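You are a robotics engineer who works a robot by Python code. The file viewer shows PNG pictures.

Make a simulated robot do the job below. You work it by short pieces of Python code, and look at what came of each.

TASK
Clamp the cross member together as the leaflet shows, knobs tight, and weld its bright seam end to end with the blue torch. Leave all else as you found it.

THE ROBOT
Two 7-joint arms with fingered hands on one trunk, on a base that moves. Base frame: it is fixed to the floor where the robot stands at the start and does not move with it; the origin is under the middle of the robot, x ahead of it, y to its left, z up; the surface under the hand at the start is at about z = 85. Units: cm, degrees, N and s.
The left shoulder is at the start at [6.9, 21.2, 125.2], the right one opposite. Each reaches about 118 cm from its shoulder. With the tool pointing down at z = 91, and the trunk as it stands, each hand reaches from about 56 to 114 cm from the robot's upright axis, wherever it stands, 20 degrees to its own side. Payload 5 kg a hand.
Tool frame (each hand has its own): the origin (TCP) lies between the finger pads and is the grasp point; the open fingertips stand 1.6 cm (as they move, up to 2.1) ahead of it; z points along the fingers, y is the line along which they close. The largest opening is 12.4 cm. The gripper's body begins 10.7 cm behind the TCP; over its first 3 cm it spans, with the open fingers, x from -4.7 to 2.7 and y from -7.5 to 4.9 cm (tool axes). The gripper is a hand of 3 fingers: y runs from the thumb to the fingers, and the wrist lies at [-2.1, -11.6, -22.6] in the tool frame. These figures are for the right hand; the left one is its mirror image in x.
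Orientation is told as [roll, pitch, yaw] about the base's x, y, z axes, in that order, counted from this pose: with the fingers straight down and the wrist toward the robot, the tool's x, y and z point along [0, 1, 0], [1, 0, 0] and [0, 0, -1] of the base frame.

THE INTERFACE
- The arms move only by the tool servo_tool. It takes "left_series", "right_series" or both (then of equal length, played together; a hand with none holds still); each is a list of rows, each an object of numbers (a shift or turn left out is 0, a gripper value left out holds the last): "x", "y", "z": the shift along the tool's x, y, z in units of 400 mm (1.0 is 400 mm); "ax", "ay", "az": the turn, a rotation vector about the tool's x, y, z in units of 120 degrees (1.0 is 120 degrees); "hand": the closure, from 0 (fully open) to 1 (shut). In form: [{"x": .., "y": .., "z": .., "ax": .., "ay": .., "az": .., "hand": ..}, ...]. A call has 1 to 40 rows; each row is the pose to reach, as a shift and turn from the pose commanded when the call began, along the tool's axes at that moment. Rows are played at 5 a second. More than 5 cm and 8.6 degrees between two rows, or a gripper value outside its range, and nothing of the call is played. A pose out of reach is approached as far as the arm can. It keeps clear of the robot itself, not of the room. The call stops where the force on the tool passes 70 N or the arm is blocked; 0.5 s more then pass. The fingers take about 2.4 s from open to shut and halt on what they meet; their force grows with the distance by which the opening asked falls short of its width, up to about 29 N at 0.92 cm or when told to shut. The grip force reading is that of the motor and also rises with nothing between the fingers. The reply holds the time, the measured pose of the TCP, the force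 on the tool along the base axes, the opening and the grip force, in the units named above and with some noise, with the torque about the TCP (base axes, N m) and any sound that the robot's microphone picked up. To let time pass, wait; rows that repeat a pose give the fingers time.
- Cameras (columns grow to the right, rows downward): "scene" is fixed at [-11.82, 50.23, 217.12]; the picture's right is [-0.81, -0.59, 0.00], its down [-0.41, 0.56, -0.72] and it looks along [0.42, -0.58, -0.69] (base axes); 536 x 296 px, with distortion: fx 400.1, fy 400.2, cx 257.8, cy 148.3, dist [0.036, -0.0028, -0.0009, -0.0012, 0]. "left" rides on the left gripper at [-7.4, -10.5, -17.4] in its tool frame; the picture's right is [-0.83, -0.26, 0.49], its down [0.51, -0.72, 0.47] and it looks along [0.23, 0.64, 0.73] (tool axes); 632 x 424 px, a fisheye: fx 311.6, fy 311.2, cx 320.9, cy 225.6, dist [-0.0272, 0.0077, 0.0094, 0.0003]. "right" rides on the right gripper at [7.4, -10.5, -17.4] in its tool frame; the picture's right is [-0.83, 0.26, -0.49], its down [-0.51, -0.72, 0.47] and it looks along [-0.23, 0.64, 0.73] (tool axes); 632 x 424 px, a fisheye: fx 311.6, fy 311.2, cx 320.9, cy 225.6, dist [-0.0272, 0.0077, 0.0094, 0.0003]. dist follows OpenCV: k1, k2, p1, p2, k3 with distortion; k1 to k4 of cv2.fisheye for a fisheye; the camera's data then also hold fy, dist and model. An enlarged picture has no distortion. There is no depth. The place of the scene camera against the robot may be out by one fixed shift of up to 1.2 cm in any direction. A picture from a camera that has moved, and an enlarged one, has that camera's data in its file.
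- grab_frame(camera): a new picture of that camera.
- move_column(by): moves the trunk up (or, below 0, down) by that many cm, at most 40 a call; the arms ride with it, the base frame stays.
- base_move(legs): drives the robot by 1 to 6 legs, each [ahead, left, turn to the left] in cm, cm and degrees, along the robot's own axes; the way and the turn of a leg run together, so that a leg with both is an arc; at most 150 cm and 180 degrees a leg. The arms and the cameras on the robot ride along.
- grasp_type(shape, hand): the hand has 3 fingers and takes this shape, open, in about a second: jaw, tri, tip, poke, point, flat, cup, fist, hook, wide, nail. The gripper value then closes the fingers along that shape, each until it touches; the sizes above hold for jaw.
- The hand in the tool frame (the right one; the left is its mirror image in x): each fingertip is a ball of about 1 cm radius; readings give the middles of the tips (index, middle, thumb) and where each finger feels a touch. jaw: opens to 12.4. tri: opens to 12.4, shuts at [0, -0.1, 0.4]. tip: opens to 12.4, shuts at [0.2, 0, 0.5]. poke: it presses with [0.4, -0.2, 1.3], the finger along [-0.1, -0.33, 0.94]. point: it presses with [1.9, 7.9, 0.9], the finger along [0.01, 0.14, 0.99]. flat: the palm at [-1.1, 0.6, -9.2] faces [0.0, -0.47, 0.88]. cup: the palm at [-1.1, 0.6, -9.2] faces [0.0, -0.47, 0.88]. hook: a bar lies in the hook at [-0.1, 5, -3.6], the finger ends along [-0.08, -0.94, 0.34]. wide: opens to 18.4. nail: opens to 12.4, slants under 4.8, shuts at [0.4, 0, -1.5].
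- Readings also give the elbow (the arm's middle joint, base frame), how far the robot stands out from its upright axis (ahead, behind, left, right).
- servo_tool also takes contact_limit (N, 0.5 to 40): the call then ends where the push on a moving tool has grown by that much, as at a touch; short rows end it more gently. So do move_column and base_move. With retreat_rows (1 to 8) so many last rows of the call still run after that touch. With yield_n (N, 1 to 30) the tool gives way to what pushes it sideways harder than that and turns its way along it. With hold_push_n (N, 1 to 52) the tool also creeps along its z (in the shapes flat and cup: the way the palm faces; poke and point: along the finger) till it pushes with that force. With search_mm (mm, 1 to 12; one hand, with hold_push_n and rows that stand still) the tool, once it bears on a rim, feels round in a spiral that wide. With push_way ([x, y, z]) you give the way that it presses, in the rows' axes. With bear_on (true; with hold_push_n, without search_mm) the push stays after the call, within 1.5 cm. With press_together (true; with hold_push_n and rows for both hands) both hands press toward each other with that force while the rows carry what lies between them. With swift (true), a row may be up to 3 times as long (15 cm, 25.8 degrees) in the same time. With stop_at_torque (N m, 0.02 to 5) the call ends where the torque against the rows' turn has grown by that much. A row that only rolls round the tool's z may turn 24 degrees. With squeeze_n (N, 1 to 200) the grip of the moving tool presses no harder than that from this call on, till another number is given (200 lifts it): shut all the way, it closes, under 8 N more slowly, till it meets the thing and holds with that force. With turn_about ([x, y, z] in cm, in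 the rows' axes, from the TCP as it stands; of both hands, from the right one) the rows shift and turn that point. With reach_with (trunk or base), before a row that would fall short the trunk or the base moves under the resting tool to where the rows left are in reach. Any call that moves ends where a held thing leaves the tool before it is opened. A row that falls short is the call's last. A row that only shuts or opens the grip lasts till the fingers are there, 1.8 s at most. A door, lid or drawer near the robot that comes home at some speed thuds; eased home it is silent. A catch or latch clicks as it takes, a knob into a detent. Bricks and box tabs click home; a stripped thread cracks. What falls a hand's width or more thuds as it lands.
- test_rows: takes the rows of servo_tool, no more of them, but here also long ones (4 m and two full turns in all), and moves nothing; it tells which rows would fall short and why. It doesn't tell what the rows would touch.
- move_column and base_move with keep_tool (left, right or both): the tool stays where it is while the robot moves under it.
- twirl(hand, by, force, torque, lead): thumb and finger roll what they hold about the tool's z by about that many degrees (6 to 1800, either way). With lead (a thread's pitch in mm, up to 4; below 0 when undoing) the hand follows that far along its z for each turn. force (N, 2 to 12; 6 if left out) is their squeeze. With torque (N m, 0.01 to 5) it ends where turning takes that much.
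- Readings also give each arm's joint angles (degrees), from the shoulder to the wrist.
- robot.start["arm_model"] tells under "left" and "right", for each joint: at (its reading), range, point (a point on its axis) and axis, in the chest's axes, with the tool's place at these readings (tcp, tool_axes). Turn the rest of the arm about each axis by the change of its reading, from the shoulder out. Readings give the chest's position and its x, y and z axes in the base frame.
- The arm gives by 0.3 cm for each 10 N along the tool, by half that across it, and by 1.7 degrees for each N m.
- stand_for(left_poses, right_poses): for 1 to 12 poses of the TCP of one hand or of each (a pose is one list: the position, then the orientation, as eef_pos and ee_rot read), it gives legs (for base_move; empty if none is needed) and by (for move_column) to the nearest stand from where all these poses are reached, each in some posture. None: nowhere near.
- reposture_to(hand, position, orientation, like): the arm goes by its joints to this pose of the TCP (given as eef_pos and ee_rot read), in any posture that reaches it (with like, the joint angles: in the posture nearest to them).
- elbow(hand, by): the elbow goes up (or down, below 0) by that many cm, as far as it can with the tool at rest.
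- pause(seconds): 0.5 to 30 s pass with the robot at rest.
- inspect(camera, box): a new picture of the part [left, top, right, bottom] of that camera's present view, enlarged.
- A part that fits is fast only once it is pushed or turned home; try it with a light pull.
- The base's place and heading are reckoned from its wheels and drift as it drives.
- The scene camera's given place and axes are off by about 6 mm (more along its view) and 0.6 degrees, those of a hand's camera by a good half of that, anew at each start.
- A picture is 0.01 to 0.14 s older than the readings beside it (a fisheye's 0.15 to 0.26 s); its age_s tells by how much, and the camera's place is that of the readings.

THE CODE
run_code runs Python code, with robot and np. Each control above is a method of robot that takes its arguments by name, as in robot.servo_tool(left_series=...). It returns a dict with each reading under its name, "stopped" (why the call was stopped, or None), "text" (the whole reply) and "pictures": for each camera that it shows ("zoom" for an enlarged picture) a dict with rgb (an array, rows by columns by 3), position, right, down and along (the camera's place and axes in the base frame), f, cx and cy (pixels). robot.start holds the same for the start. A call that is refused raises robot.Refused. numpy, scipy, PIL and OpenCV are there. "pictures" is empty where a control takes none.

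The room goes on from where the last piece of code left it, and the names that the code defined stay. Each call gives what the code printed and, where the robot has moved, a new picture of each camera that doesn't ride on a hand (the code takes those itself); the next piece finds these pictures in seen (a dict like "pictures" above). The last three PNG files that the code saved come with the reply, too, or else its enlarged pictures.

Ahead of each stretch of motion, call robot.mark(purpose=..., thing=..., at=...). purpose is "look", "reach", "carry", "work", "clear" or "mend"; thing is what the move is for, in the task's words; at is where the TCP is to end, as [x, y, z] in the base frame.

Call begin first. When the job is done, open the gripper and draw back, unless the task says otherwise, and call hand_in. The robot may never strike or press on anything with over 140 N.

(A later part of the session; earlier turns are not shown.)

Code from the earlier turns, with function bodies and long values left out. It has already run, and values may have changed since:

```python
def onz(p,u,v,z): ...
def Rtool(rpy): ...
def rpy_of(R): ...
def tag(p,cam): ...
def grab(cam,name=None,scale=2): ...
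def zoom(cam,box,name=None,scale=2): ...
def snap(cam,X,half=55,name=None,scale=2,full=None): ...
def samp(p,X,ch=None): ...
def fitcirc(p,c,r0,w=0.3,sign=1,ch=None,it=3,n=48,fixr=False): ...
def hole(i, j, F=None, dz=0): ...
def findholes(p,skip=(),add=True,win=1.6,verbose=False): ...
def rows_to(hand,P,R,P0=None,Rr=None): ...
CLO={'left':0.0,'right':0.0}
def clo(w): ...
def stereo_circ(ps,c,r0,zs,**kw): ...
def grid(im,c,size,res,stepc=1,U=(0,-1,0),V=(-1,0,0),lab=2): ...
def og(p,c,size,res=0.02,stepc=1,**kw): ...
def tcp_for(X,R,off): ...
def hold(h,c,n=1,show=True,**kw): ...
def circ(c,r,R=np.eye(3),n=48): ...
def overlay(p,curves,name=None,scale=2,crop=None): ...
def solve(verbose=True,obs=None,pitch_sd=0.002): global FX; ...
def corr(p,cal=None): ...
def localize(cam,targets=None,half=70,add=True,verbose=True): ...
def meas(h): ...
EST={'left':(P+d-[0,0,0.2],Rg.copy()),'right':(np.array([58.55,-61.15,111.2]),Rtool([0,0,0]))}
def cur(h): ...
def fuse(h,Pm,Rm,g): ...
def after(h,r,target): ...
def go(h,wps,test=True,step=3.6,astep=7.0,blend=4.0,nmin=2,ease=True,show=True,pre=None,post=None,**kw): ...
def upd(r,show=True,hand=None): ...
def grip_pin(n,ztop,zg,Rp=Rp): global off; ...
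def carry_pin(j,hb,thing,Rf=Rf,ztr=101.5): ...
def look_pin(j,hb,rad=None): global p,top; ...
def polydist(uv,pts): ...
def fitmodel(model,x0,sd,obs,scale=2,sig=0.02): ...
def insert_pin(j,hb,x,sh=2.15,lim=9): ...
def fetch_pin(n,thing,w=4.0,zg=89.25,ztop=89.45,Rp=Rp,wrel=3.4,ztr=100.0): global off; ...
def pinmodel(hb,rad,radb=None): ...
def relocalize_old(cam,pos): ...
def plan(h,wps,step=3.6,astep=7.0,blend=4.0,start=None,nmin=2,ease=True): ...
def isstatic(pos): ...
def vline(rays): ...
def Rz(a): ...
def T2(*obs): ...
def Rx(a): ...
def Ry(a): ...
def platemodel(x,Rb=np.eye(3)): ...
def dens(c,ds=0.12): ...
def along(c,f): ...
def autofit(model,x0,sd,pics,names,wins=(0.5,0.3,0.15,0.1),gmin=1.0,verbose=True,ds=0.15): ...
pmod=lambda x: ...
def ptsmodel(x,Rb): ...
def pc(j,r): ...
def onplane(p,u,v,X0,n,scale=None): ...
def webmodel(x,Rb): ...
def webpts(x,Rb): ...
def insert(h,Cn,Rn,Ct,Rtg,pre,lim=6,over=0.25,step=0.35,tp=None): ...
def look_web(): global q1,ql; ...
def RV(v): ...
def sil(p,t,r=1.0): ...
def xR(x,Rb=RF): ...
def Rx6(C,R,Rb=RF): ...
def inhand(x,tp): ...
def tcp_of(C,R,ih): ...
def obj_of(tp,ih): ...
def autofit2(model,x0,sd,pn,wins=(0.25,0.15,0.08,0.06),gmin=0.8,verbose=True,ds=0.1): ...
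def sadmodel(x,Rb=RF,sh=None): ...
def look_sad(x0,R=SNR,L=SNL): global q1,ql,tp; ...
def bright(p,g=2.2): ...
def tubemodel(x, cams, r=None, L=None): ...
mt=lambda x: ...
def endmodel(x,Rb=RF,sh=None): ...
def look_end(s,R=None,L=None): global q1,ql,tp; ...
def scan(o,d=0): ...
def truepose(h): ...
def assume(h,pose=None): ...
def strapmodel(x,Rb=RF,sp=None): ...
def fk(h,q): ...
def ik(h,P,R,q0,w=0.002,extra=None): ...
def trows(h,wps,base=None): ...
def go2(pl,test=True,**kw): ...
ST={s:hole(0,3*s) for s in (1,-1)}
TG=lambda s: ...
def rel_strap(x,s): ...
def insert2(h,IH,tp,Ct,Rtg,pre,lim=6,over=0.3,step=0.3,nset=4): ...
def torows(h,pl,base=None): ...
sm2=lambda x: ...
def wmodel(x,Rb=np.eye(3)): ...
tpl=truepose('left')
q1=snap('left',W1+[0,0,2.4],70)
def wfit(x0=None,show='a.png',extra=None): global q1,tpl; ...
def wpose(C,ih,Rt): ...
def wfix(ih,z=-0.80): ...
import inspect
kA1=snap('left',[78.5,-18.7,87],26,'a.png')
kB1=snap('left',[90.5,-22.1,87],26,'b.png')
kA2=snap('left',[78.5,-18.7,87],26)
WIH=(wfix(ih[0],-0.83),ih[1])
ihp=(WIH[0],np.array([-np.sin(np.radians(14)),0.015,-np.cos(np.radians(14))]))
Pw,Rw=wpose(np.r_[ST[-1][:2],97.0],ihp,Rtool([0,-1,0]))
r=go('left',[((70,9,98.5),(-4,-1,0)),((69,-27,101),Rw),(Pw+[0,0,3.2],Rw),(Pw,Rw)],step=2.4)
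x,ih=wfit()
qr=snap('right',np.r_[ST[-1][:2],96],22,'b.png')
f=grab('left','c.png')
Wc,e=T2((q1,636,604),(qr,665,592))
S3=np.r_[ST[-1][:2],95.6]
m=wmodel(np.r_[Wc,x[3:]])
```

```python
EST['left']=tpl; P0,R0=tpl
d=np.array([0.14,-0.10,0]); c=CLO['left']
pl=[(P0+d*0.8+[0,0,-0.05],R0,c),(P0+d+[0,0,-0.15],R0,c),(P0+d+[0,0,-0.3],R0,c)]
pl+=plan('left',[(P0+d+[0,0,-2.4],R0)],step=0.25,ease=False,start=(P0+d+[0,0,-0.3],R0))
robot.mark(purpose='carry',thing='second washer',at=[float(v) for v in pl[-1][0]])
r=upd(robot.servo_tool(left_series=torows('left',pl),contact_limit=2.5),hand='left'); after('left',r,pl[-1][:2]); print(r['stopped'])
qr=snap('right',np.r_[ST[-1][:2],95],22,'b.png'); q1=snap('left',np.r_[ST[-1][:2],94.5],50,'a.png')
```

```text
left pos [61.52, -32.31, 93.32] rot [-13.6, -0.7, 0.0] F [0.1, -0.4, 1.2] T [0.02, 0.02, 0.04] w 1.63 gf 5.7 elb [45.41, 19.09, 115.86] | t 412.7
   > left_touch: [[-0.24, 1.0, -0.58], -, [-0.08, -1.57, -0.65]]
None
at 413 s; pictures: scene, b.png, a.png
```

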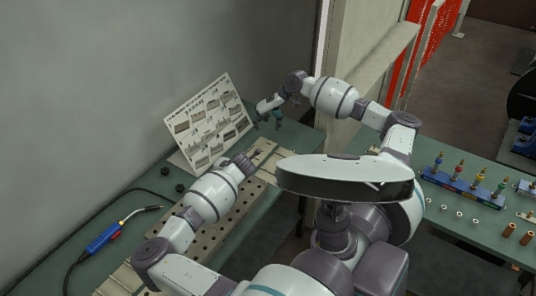

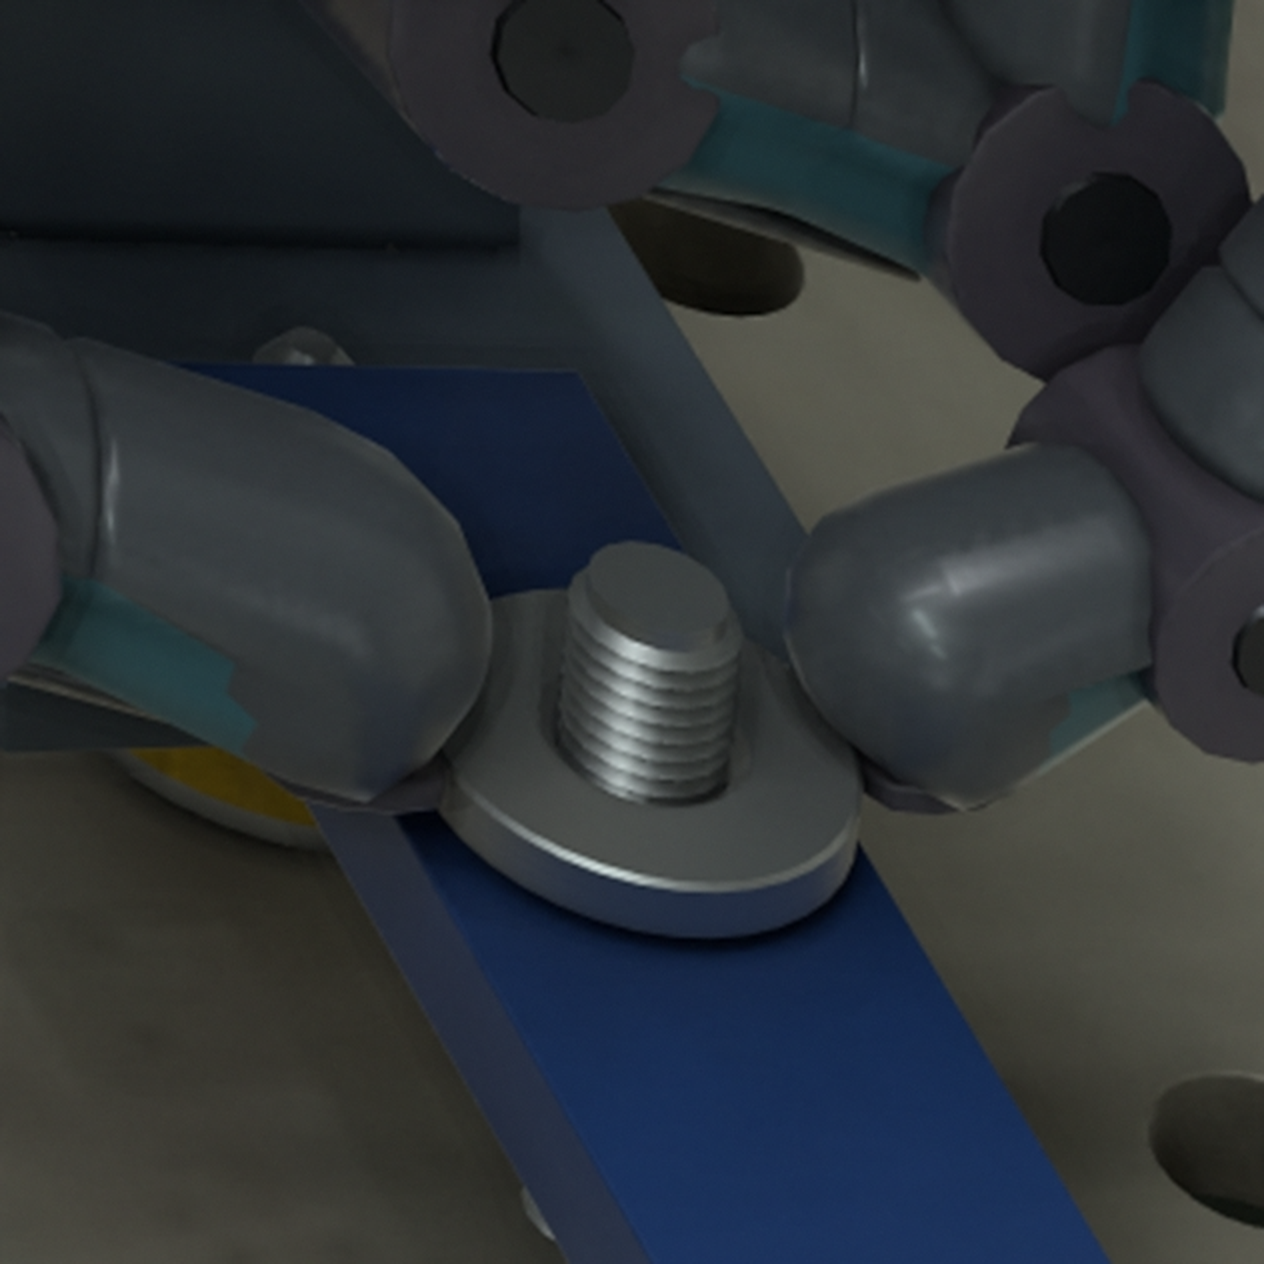

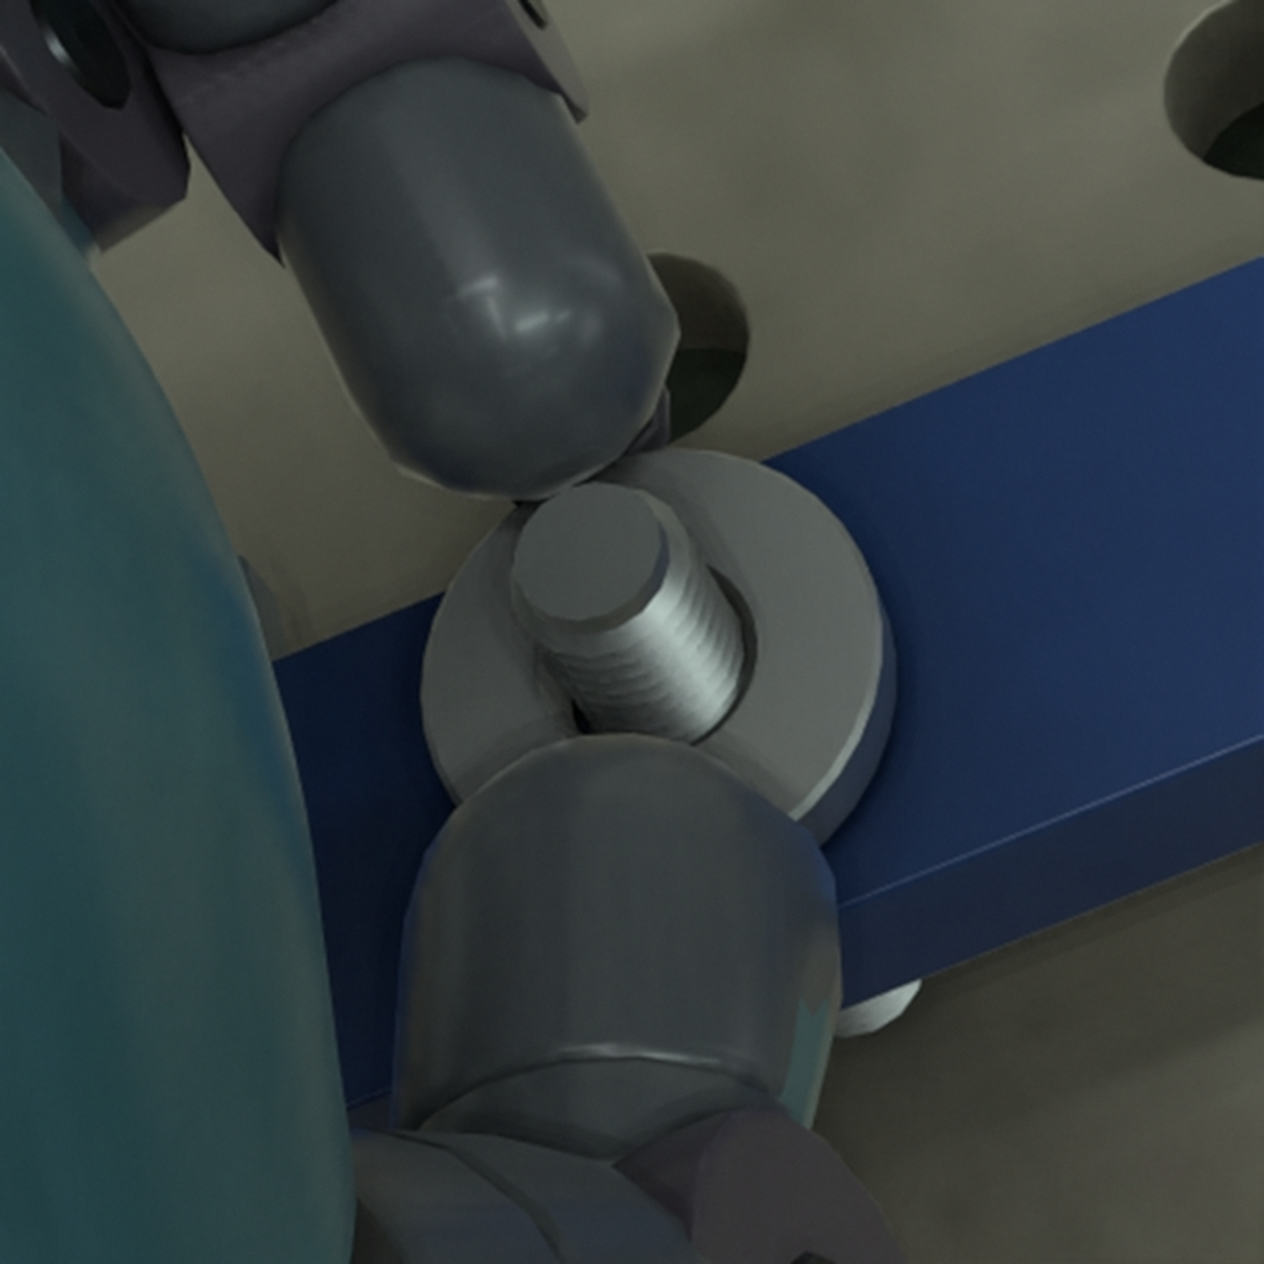

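```python
print(localize('left',targets=TG(-1),half=55,add=False))
def oz(p,u,v,z,s=2): return onz(corr(p),(u+.5)/s-.5,(v+.5)/s-.5,z)
for u,v in [(0,595),(560,300),(1110,3),(0,570)]: print('wall',oz(kB1,u,v,85))
print('foot corner',oz(kB1,1055,210,85),oz(kB1,1055,178,85.3),oz(kA2,1078,845,85),oz(kA2,600,670,85.3),oz(kA2,1090,598,85.3),oz(kA2,0,1055,85),oz(kA2,650,580,85))
fL=grab('left','a.png'); fR=grab('right','b.png'); fS=grab('scene','c.png',2.5)
```

```text
localized left 9 holes; dev [-0.05  0.11 -0.12 -0.22 -0.03  0.19] err 0.003
[-0.05  0.11 -0.12 -0.22 -0.03  0.19]
wall [100.44 -19.64  85.  ]
wall [100.51 -25.71  85.  ]
wall [100.7  -31.46  85.  ]
wall [100.91 -19.8   85.  ]
foot corner [ 97.6  -29.42  85.  ] [ 97.6  -29.44  85.3 ] [ 78.65 -29.61  85.  ] [ 96.72 -37.63  85.3 ] [ 85.55 -37.64  85.3 ] [ 99.93 -18.89  85.  ] [100.34 -42.84  85.  ]
at 413 s; pictures: a.png, b.png, c.png
```

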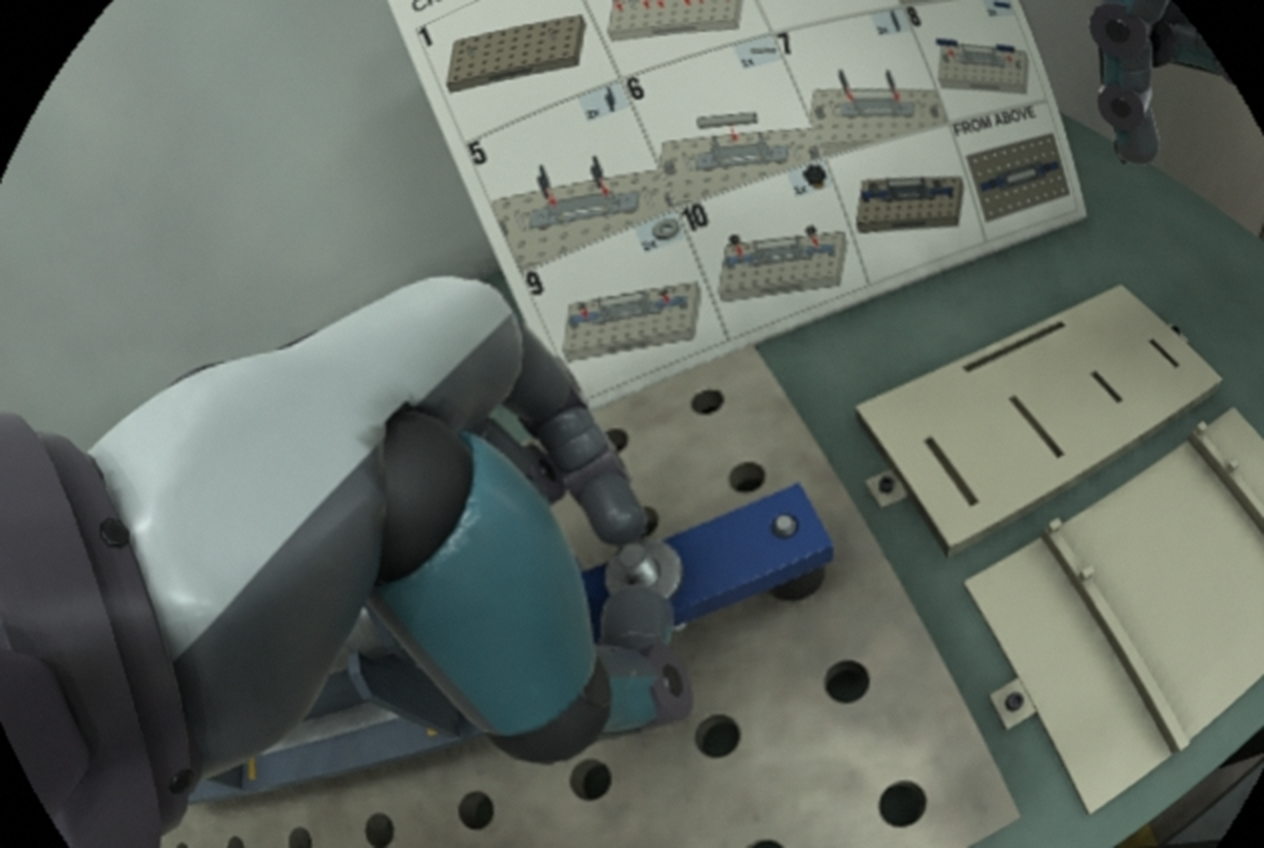

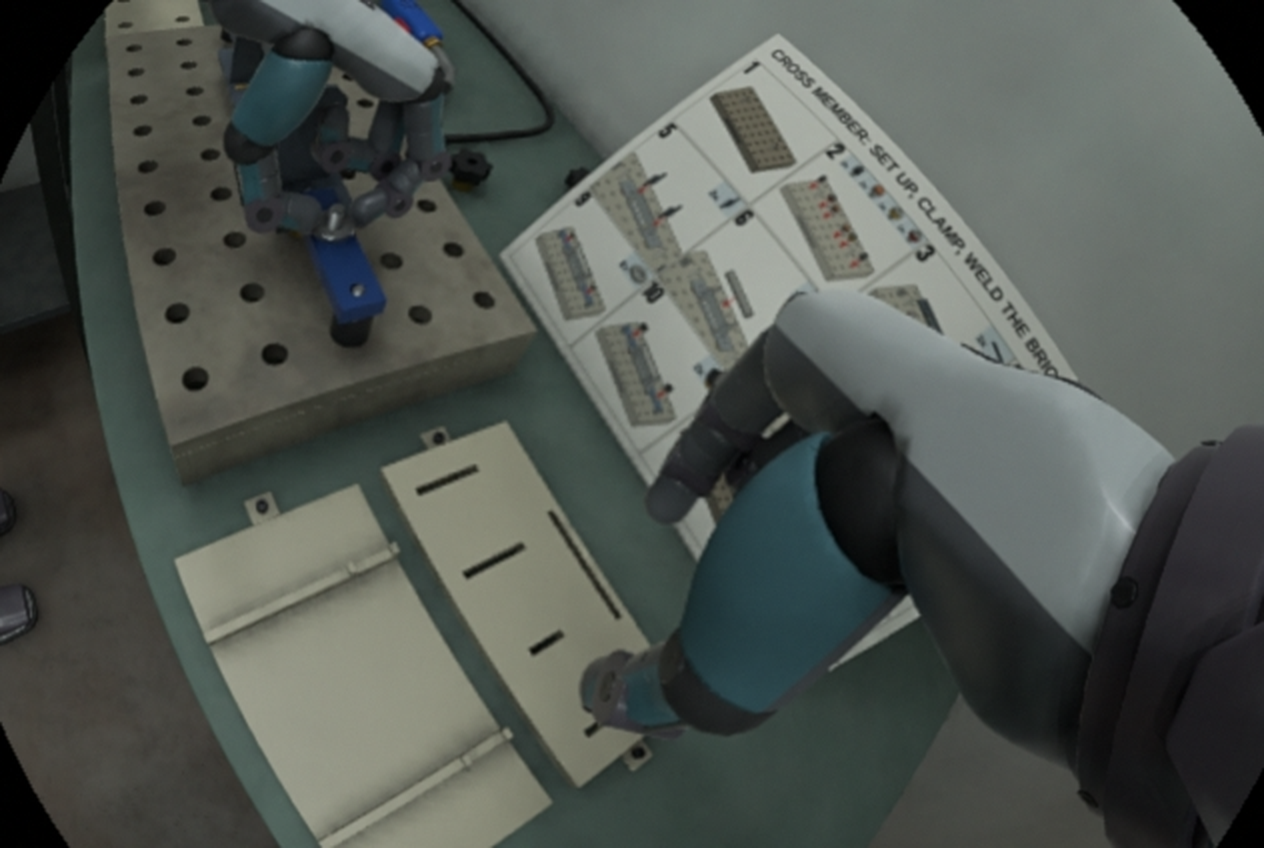

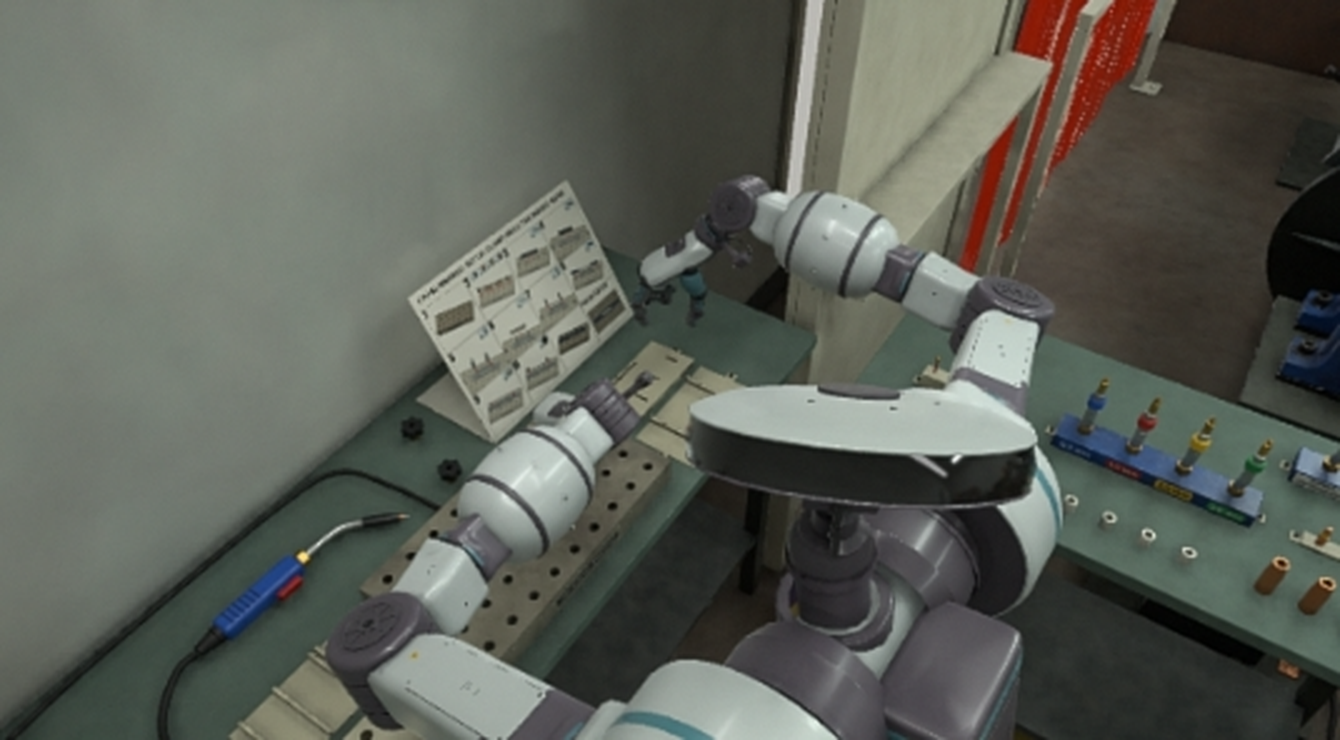

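```python
print(T2((fR,778,35),(f,403,27),(fS,407,298)), T2((fR,502,253),(fS,492,440)))
z1=zoom('left',[335,72,440,160],'a.png'); z2=zoom('left',[420,45,545,135],'b.png'); z3=zoom('right',[375,10,560,200],'c.png')
```

```text
(array([ 93.64, -29.48, 111.44]), np.float64(0.26)) (array([ 78.86, -29.63,  85.94]), np.float64(0.42))
at 413 s; pictures: a.png, b.png, c.png
```

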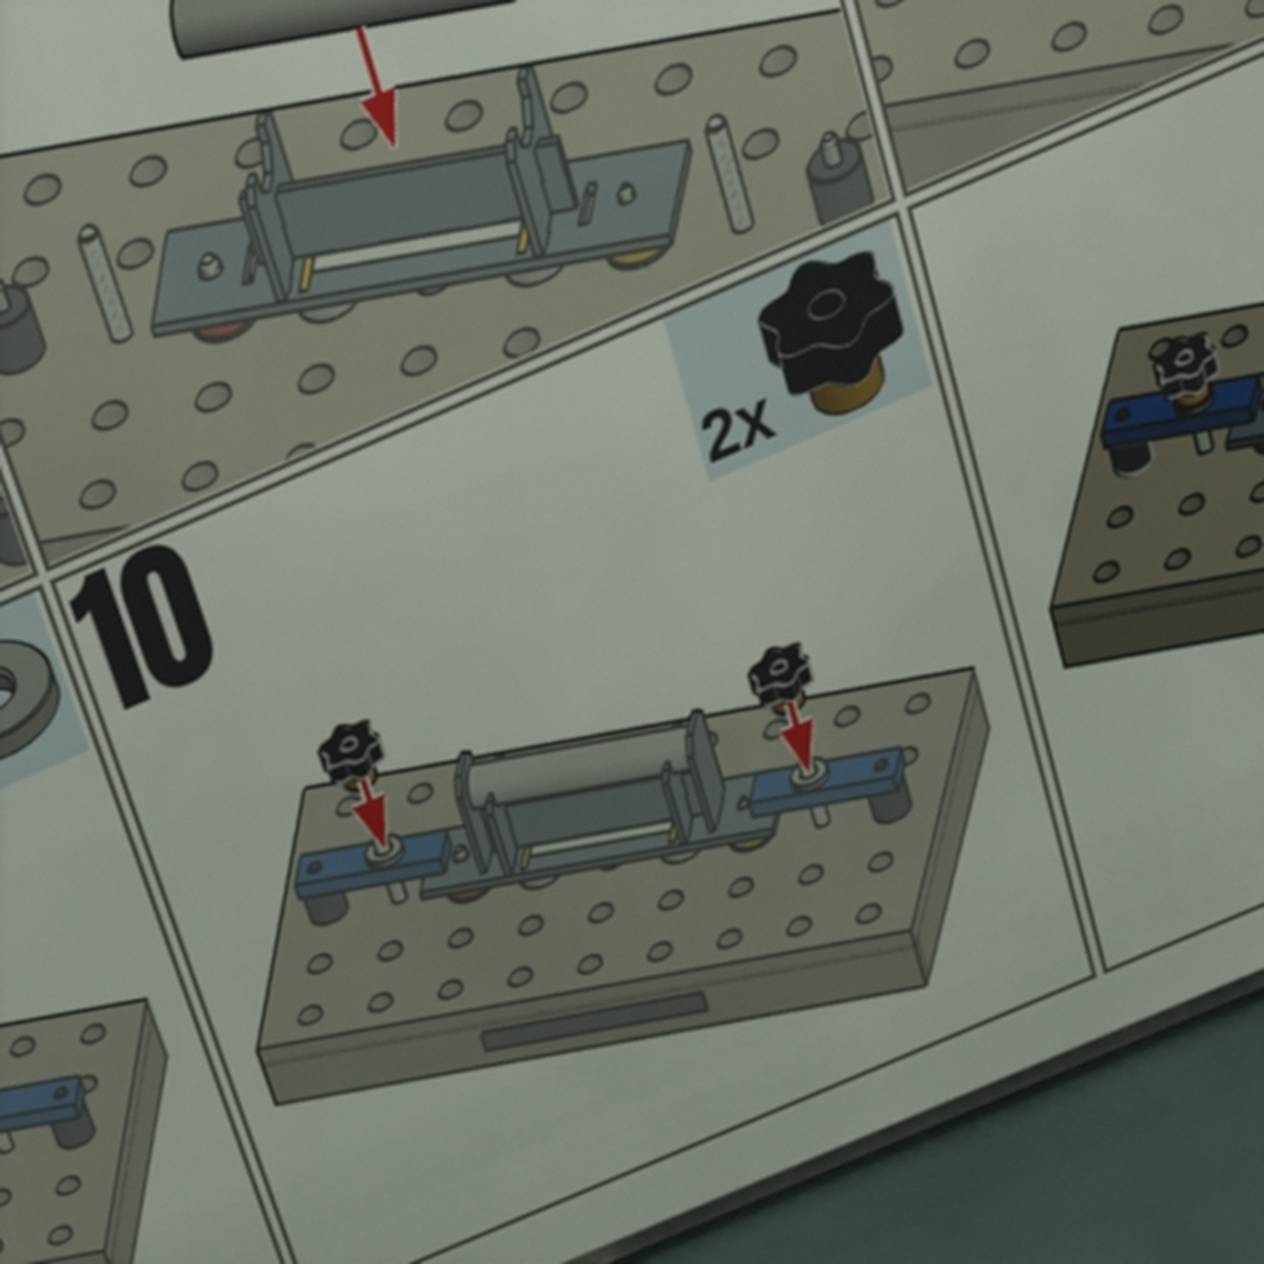

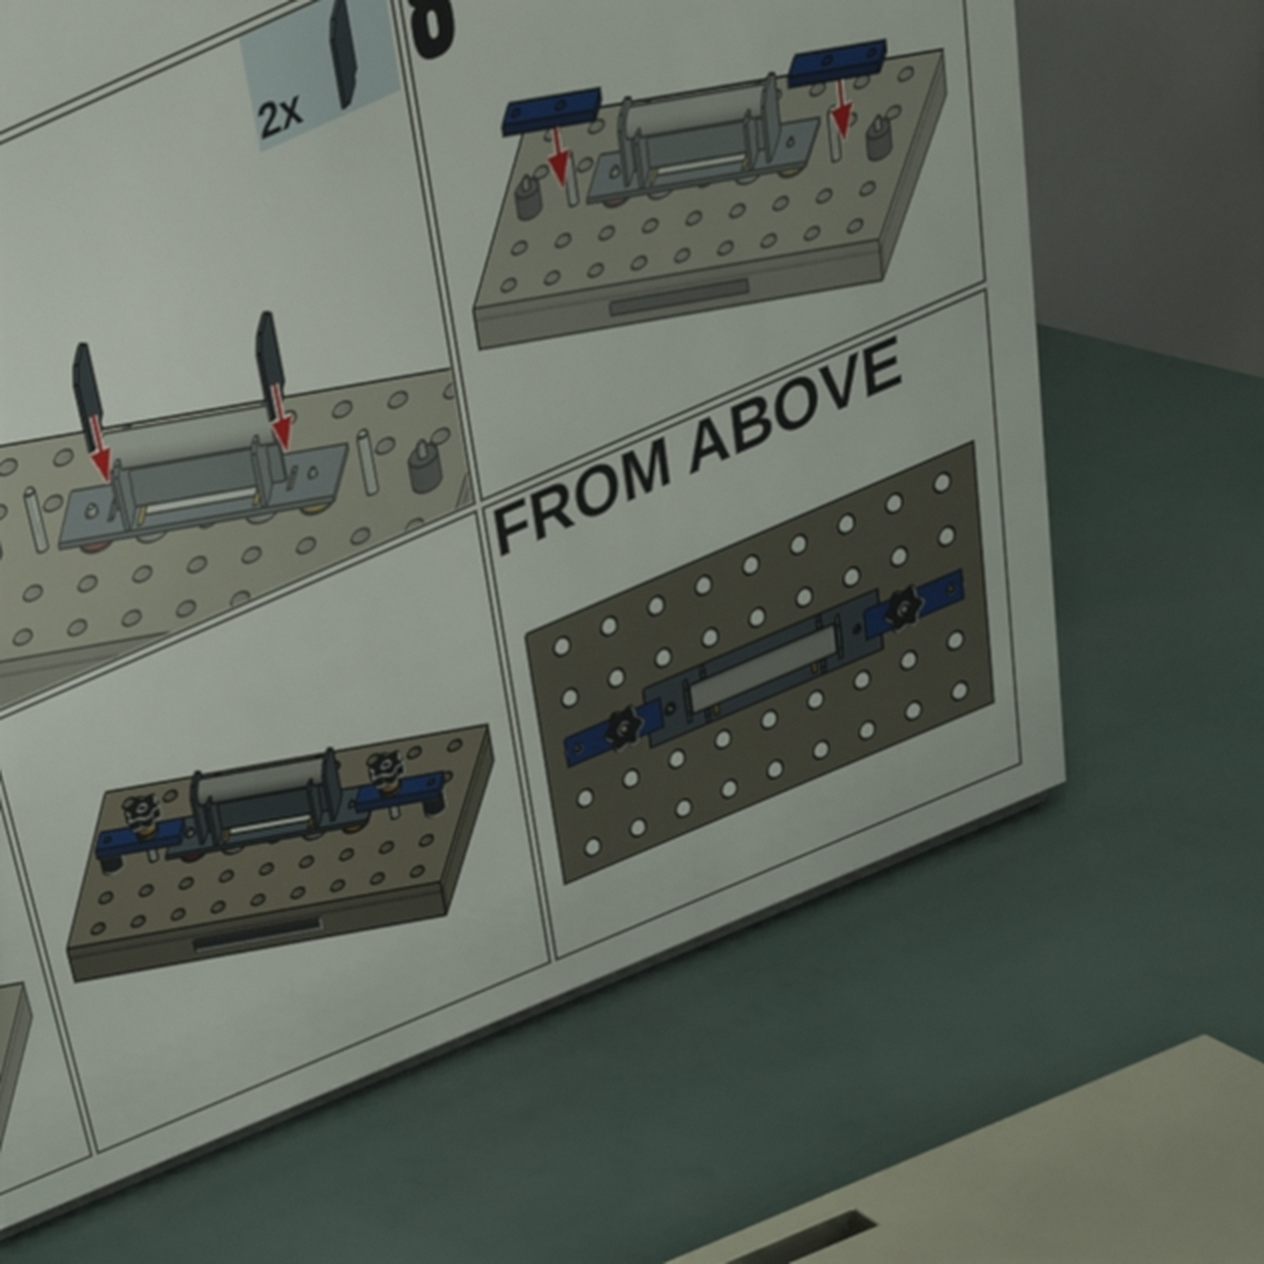

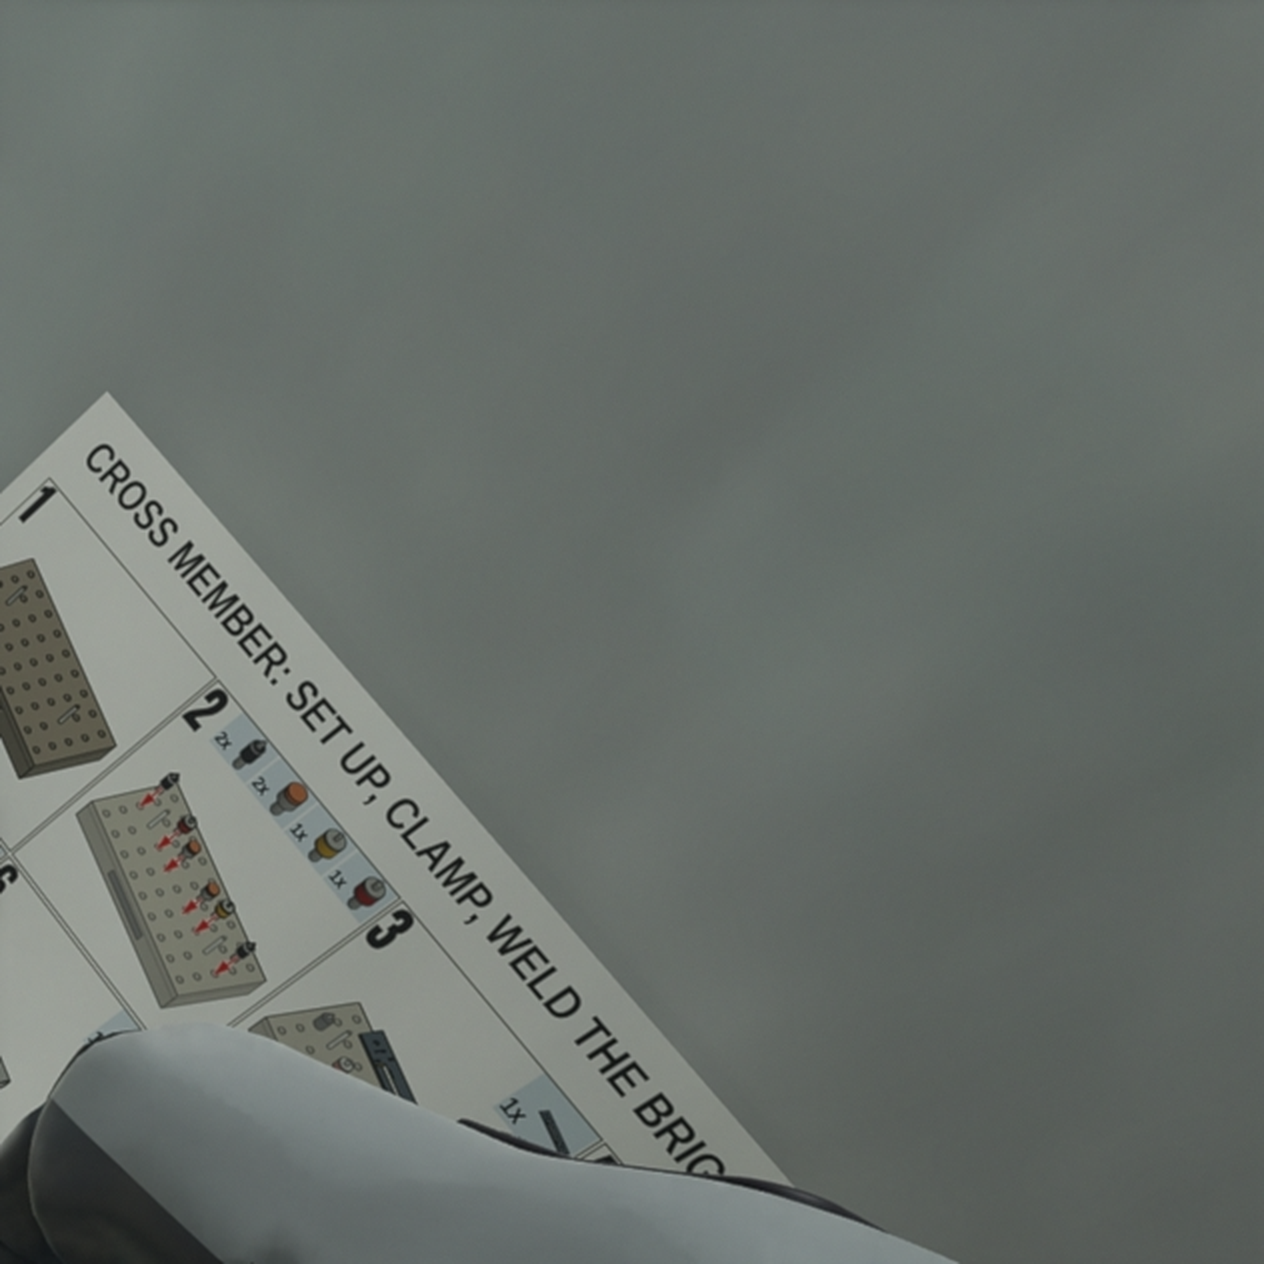

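```python
def pol(p,pts,c):
    for u,v in pts:
        X=oz(p,u,v,c[2])-c; print('  r %.2f th %.1f'%(np.hypot(*X[:2]),np.degrees(np.arctan2(X[1],X[0]))))
KA=np.array([79.57,-19.79,87.93]); KB=np.array([91.67,-23.08,87.93])
pol(kA1,[(705,229),(800,268),(952,264),(927,368),(955,455),(795,520),(640,607),(547,560),(394,550),(418,486),(412,375),(565,315),(754,398),(592,428)],KA)
print(); pol(kB1,[(748,326),(785,363),(888,372),(820,460),(795,532),(665,563),(525,620),(478,577),(387,565),(462,490),(478,418),(600,385)],KB)
print(oz(kA1,665,838,85)-KA, oz(kB1,630,863,85)-KB, oz(kB1,548,832,85.1)-KB, oz(kB1,802,760,85.1)-KB)
```

```text
  r 2.07 th -30.5
  r 1.60 th -56.4
  r 2.09 th -84.9
  r 1.63 th -116.9
  r 2.07 th -145.5
  r 1.63 th -176.2
  r 2.06 th 149.4
  r 1.59 th 124.0
  r 2.08 th 91.7
  r 1.74 th 73.7
  r 2.08 th 34.9
  r 1.57 th 3.4
  r 0.53 th -116.1
  r 0.54 th 63.9

  r 2.04 th -50.5
  r 1.59 th -73.6
  r 2.07 th -102.8
  r 1.64 th -138.6
  r 2.12 th -166.6
  r 1.63 th 165.4
  r 2.07 th 131.6
  r 1.62 th 104.3
  r 2.09 th 76.8
  r 1.53 th 47.3
  r 2.12 th 15.7
  r 1.61 th -12.7
[-0.87  0.71 -2.93] [-0.88  0.78 -2.93] [ 0.01  1.16 -2.83] [-0.78 -0.86 -2.83]
at 413 s; pictures: none, as the robot has not moved
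```

```python
print(trows('left',[((70,-24,104),(0,0,-7)),((84,-19,101),(0,0,-14)),((91.67,-23.08,93),(0,0,-14)),((91.67,-23.08,87.65),(0,0,-14))]))
print(trows('right',[((68,-35,106),(0,0,50)),((79.57,-19.79,98),(0,0,62)),((79.57,-19.79,87.65),(0,0,62))]))
```

```text
every row is in reach
left fingertips at the last pose, as now bent (base frame): [[93.2, -23.6, 89.7], [91.9, -20.4, 94.7], [89.5, -22.3, 89.9]]
every row is in reach
right fingertips at the last pose, as now bent (base frame): [[81.6, -16.3, 87.2], [79.2, -20.2, 93.4], [77.7, -23.5, 87.2]]
at 413 s; pictures: scene
```

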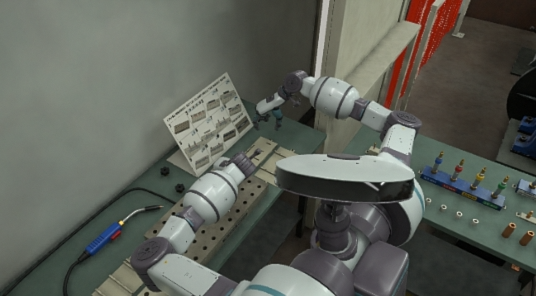

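```python
EST['left']=truepose('left'); P,R=cur('left')
robot.mark(purpose='clear',thing='second washer',at=[float(P[0]),float(P[1]),98.0])
r=go('left',[(P+[0,-0.2,4.5],None)],pre=[clo(3.6)]*2,step=2.0,ease=1,show=False); print(r['stopped'])
robot.mark(purpose='reach',thing='far knob',at=[91.67,-23.08,87.65])
r=go('left',[((65,-31.5,104),(-9,0,-3)),((76,-22,104),(-2,0,-10)),((85,-21,100),(0,0,-14))],step=3.4,ease=1); print(r['stopped'])
upd(robot.grasp_type(shape='tip',hand='left'),hand='left'); CLO['left']=0.0
qr=snap('right',np.r_[ST[-1][:2],95],22,'b.png'); f=grab('left','a.png')
```

```text
!! off target [-0.35  3.13 -0.34]
None
left pos [84.89, -19.4, 102.86] rot [-0.5, 3.4, -13.6] F [-0.8, 0.5, -0.6] T [-0.01, -0.05, 0.03] w 3.58 gf 0.0 elb [48.79, 20.83, 126.83] | t 418.0
!! off target [-0.11  1.6   2.86]
None
left pos [84.91, -19.41, 102.9] rot [-0.5, 3.2, -13.5] F [-0.2, 0.7, -0.1] T [0.02, 0.02, -0.04] w 11.76 gf 0.1 elb [48.74, 20.84, 126.77] | t 418.9
at 419 s; pictures: scene, b.png, a.png
```

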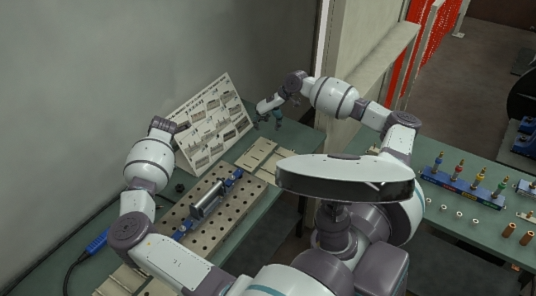

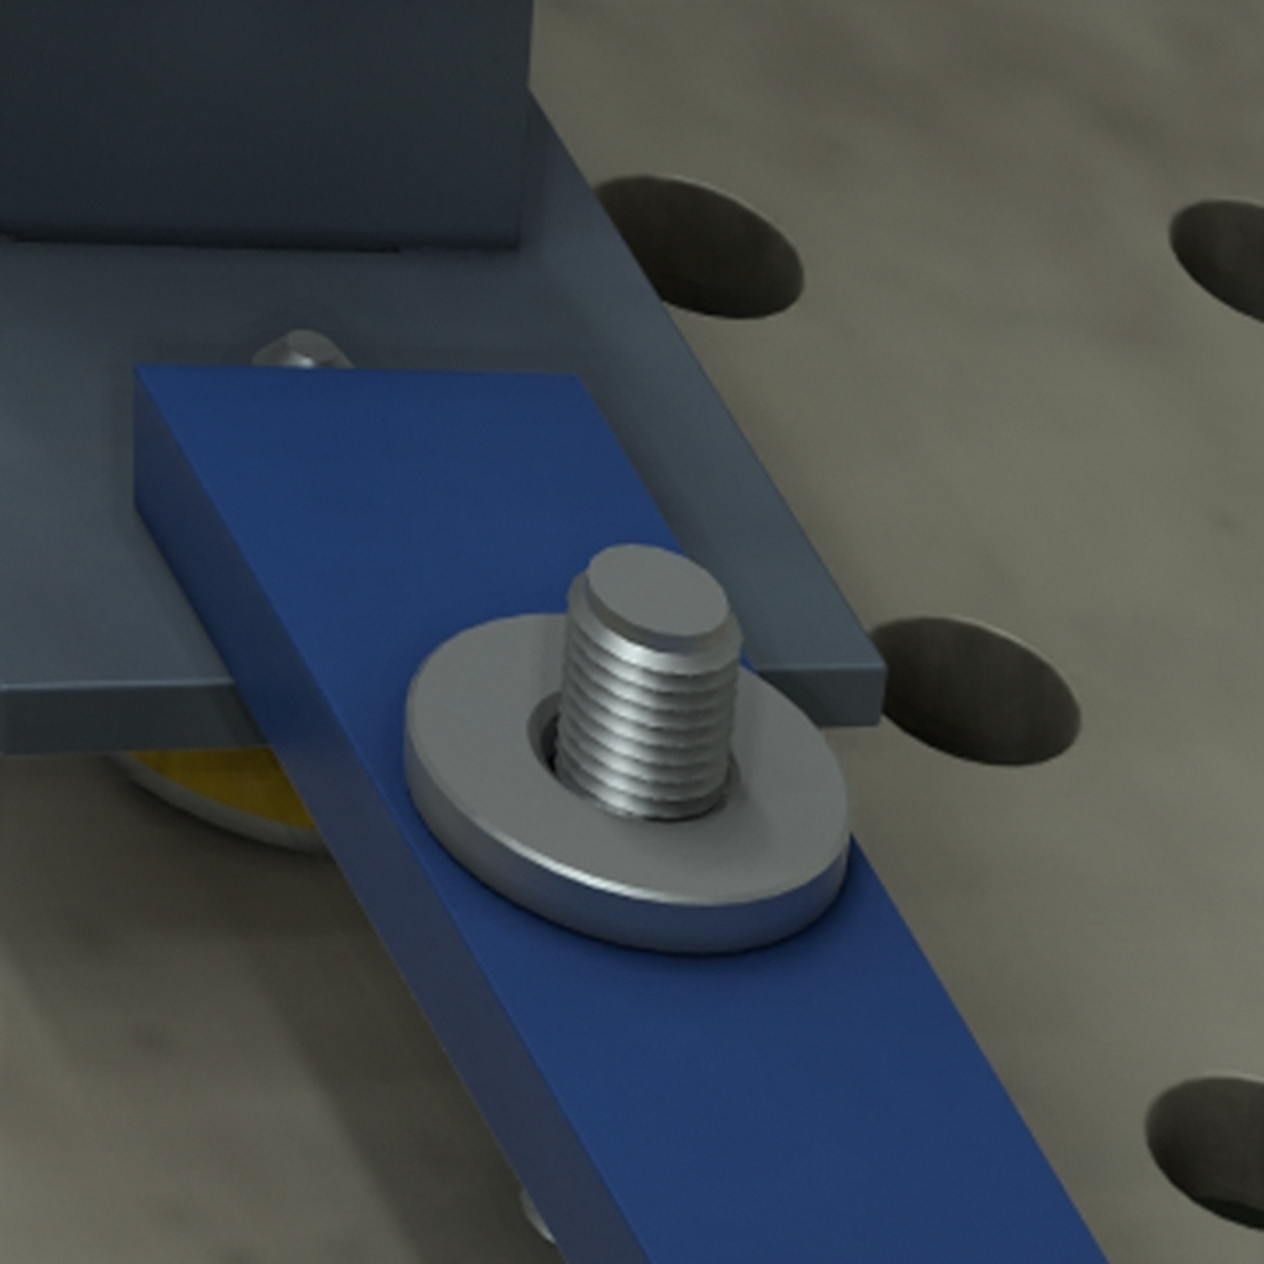

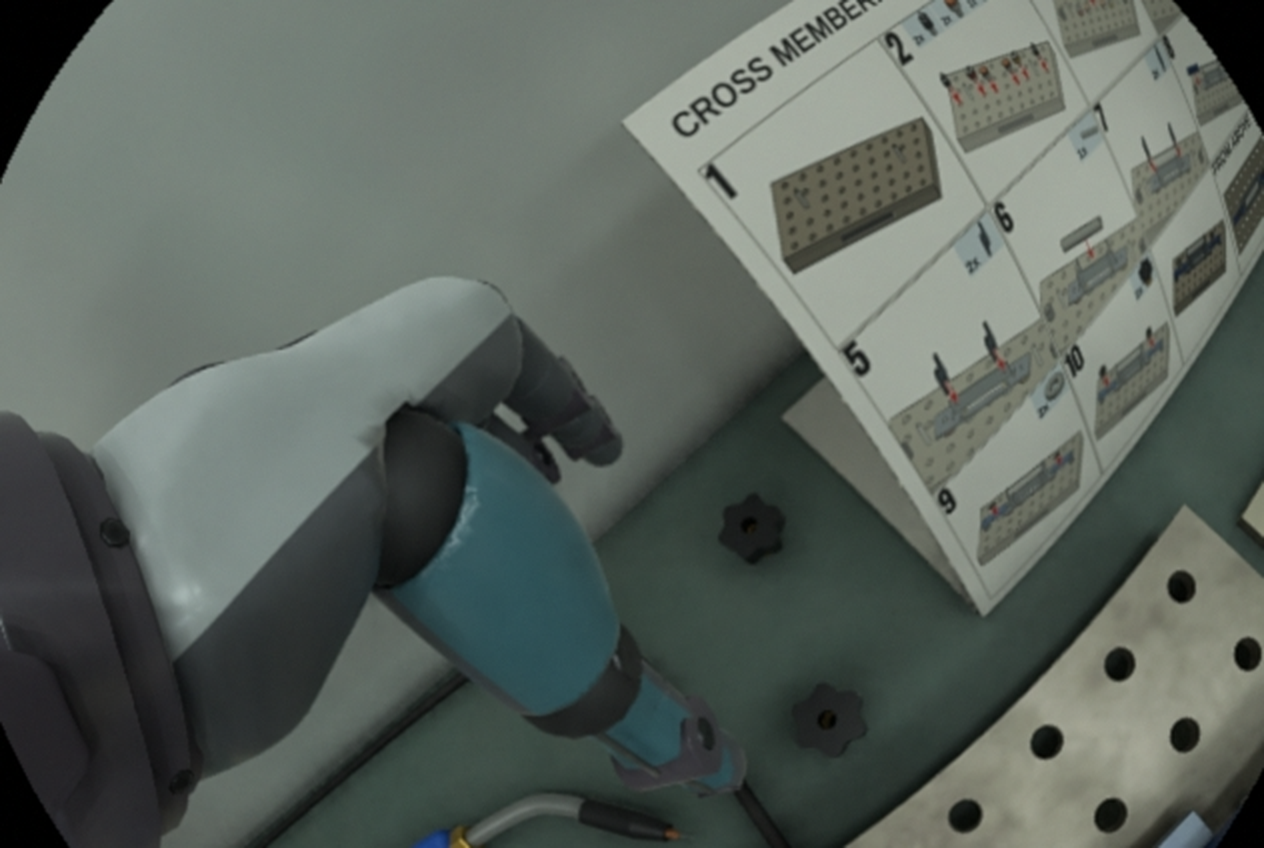

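```python
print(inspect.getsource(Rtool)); print(R0)
R0=np.array([[0,1,0],[1,0,0],[0,0,-1.]])
print(Rtool([0,0,0]))
import dis,types
# globals that the helpers depend on: never reuse these names
used=set()
def walk(co):
    for i in dis.get_instructions(co):
        if i.opname=='LOAD_GLOBAL': used.add(i.argval)
    for k in co.co_consts:
        if isinstance(k,types.CodeType): walk(k)
for k,v in list(globals().items()):
    if isinstance(v,types.FunctionType) and v.__globals__ is globals() and k not in('walk',): walk(v.__code__)
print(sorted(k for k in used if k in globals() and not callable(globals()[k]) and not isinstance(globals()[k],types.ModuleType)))
print(localize('left',targets=[hole(2,-1),hole(2,-2),hole(2,-3),hole(1,-2),hole(1,-3),hole(2,0)],half=50,add=False))
tp=truepose('left'); print(tp[0],rpy_of(tp[1]),meas('left')[0]); EST['left']=tp
print(cur('right')[0],rpy_of(cur('right')[1]))
kB3=snap('left',KB,28,'a.png'); kA3=snap('left',KA,32,'b.png')
for p_,K in((kB3,KB),(kA3,KA)): print(fitcirc(corr(p_),K,0.53,0.15,0))
```

```text
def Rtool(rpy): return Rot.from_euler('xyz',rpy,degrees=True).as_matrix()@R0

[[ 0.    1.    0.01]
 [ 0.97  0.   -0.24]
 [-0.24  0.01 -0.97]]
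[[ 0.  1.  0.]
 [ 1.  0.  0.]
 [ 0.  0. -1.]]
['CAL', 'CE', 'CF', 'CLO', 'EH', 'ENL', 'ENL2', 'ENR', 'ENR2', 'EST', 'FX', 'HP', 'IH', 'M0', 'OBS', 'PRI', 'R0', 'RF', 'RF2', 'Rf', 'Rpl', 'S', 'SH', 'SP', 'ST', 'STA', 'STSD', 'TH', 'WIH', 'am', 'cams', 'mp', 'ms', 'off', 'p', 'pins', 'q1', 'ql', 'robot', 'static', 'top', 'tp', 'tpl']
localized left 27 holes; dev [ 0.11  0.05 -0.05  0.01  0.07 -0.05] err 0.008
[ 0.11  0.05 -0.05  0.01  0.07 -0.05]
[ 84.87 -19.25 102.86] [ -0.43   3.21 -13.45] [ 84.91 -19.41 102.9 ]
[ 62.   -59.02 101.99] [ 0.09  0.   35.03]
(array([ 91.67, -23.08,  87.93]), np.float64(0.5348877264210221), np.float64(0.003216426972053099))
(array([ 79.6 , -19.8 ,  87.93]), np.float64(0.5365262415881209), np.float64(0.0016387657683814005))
at 419 s; pictures: a.png, b.png
```

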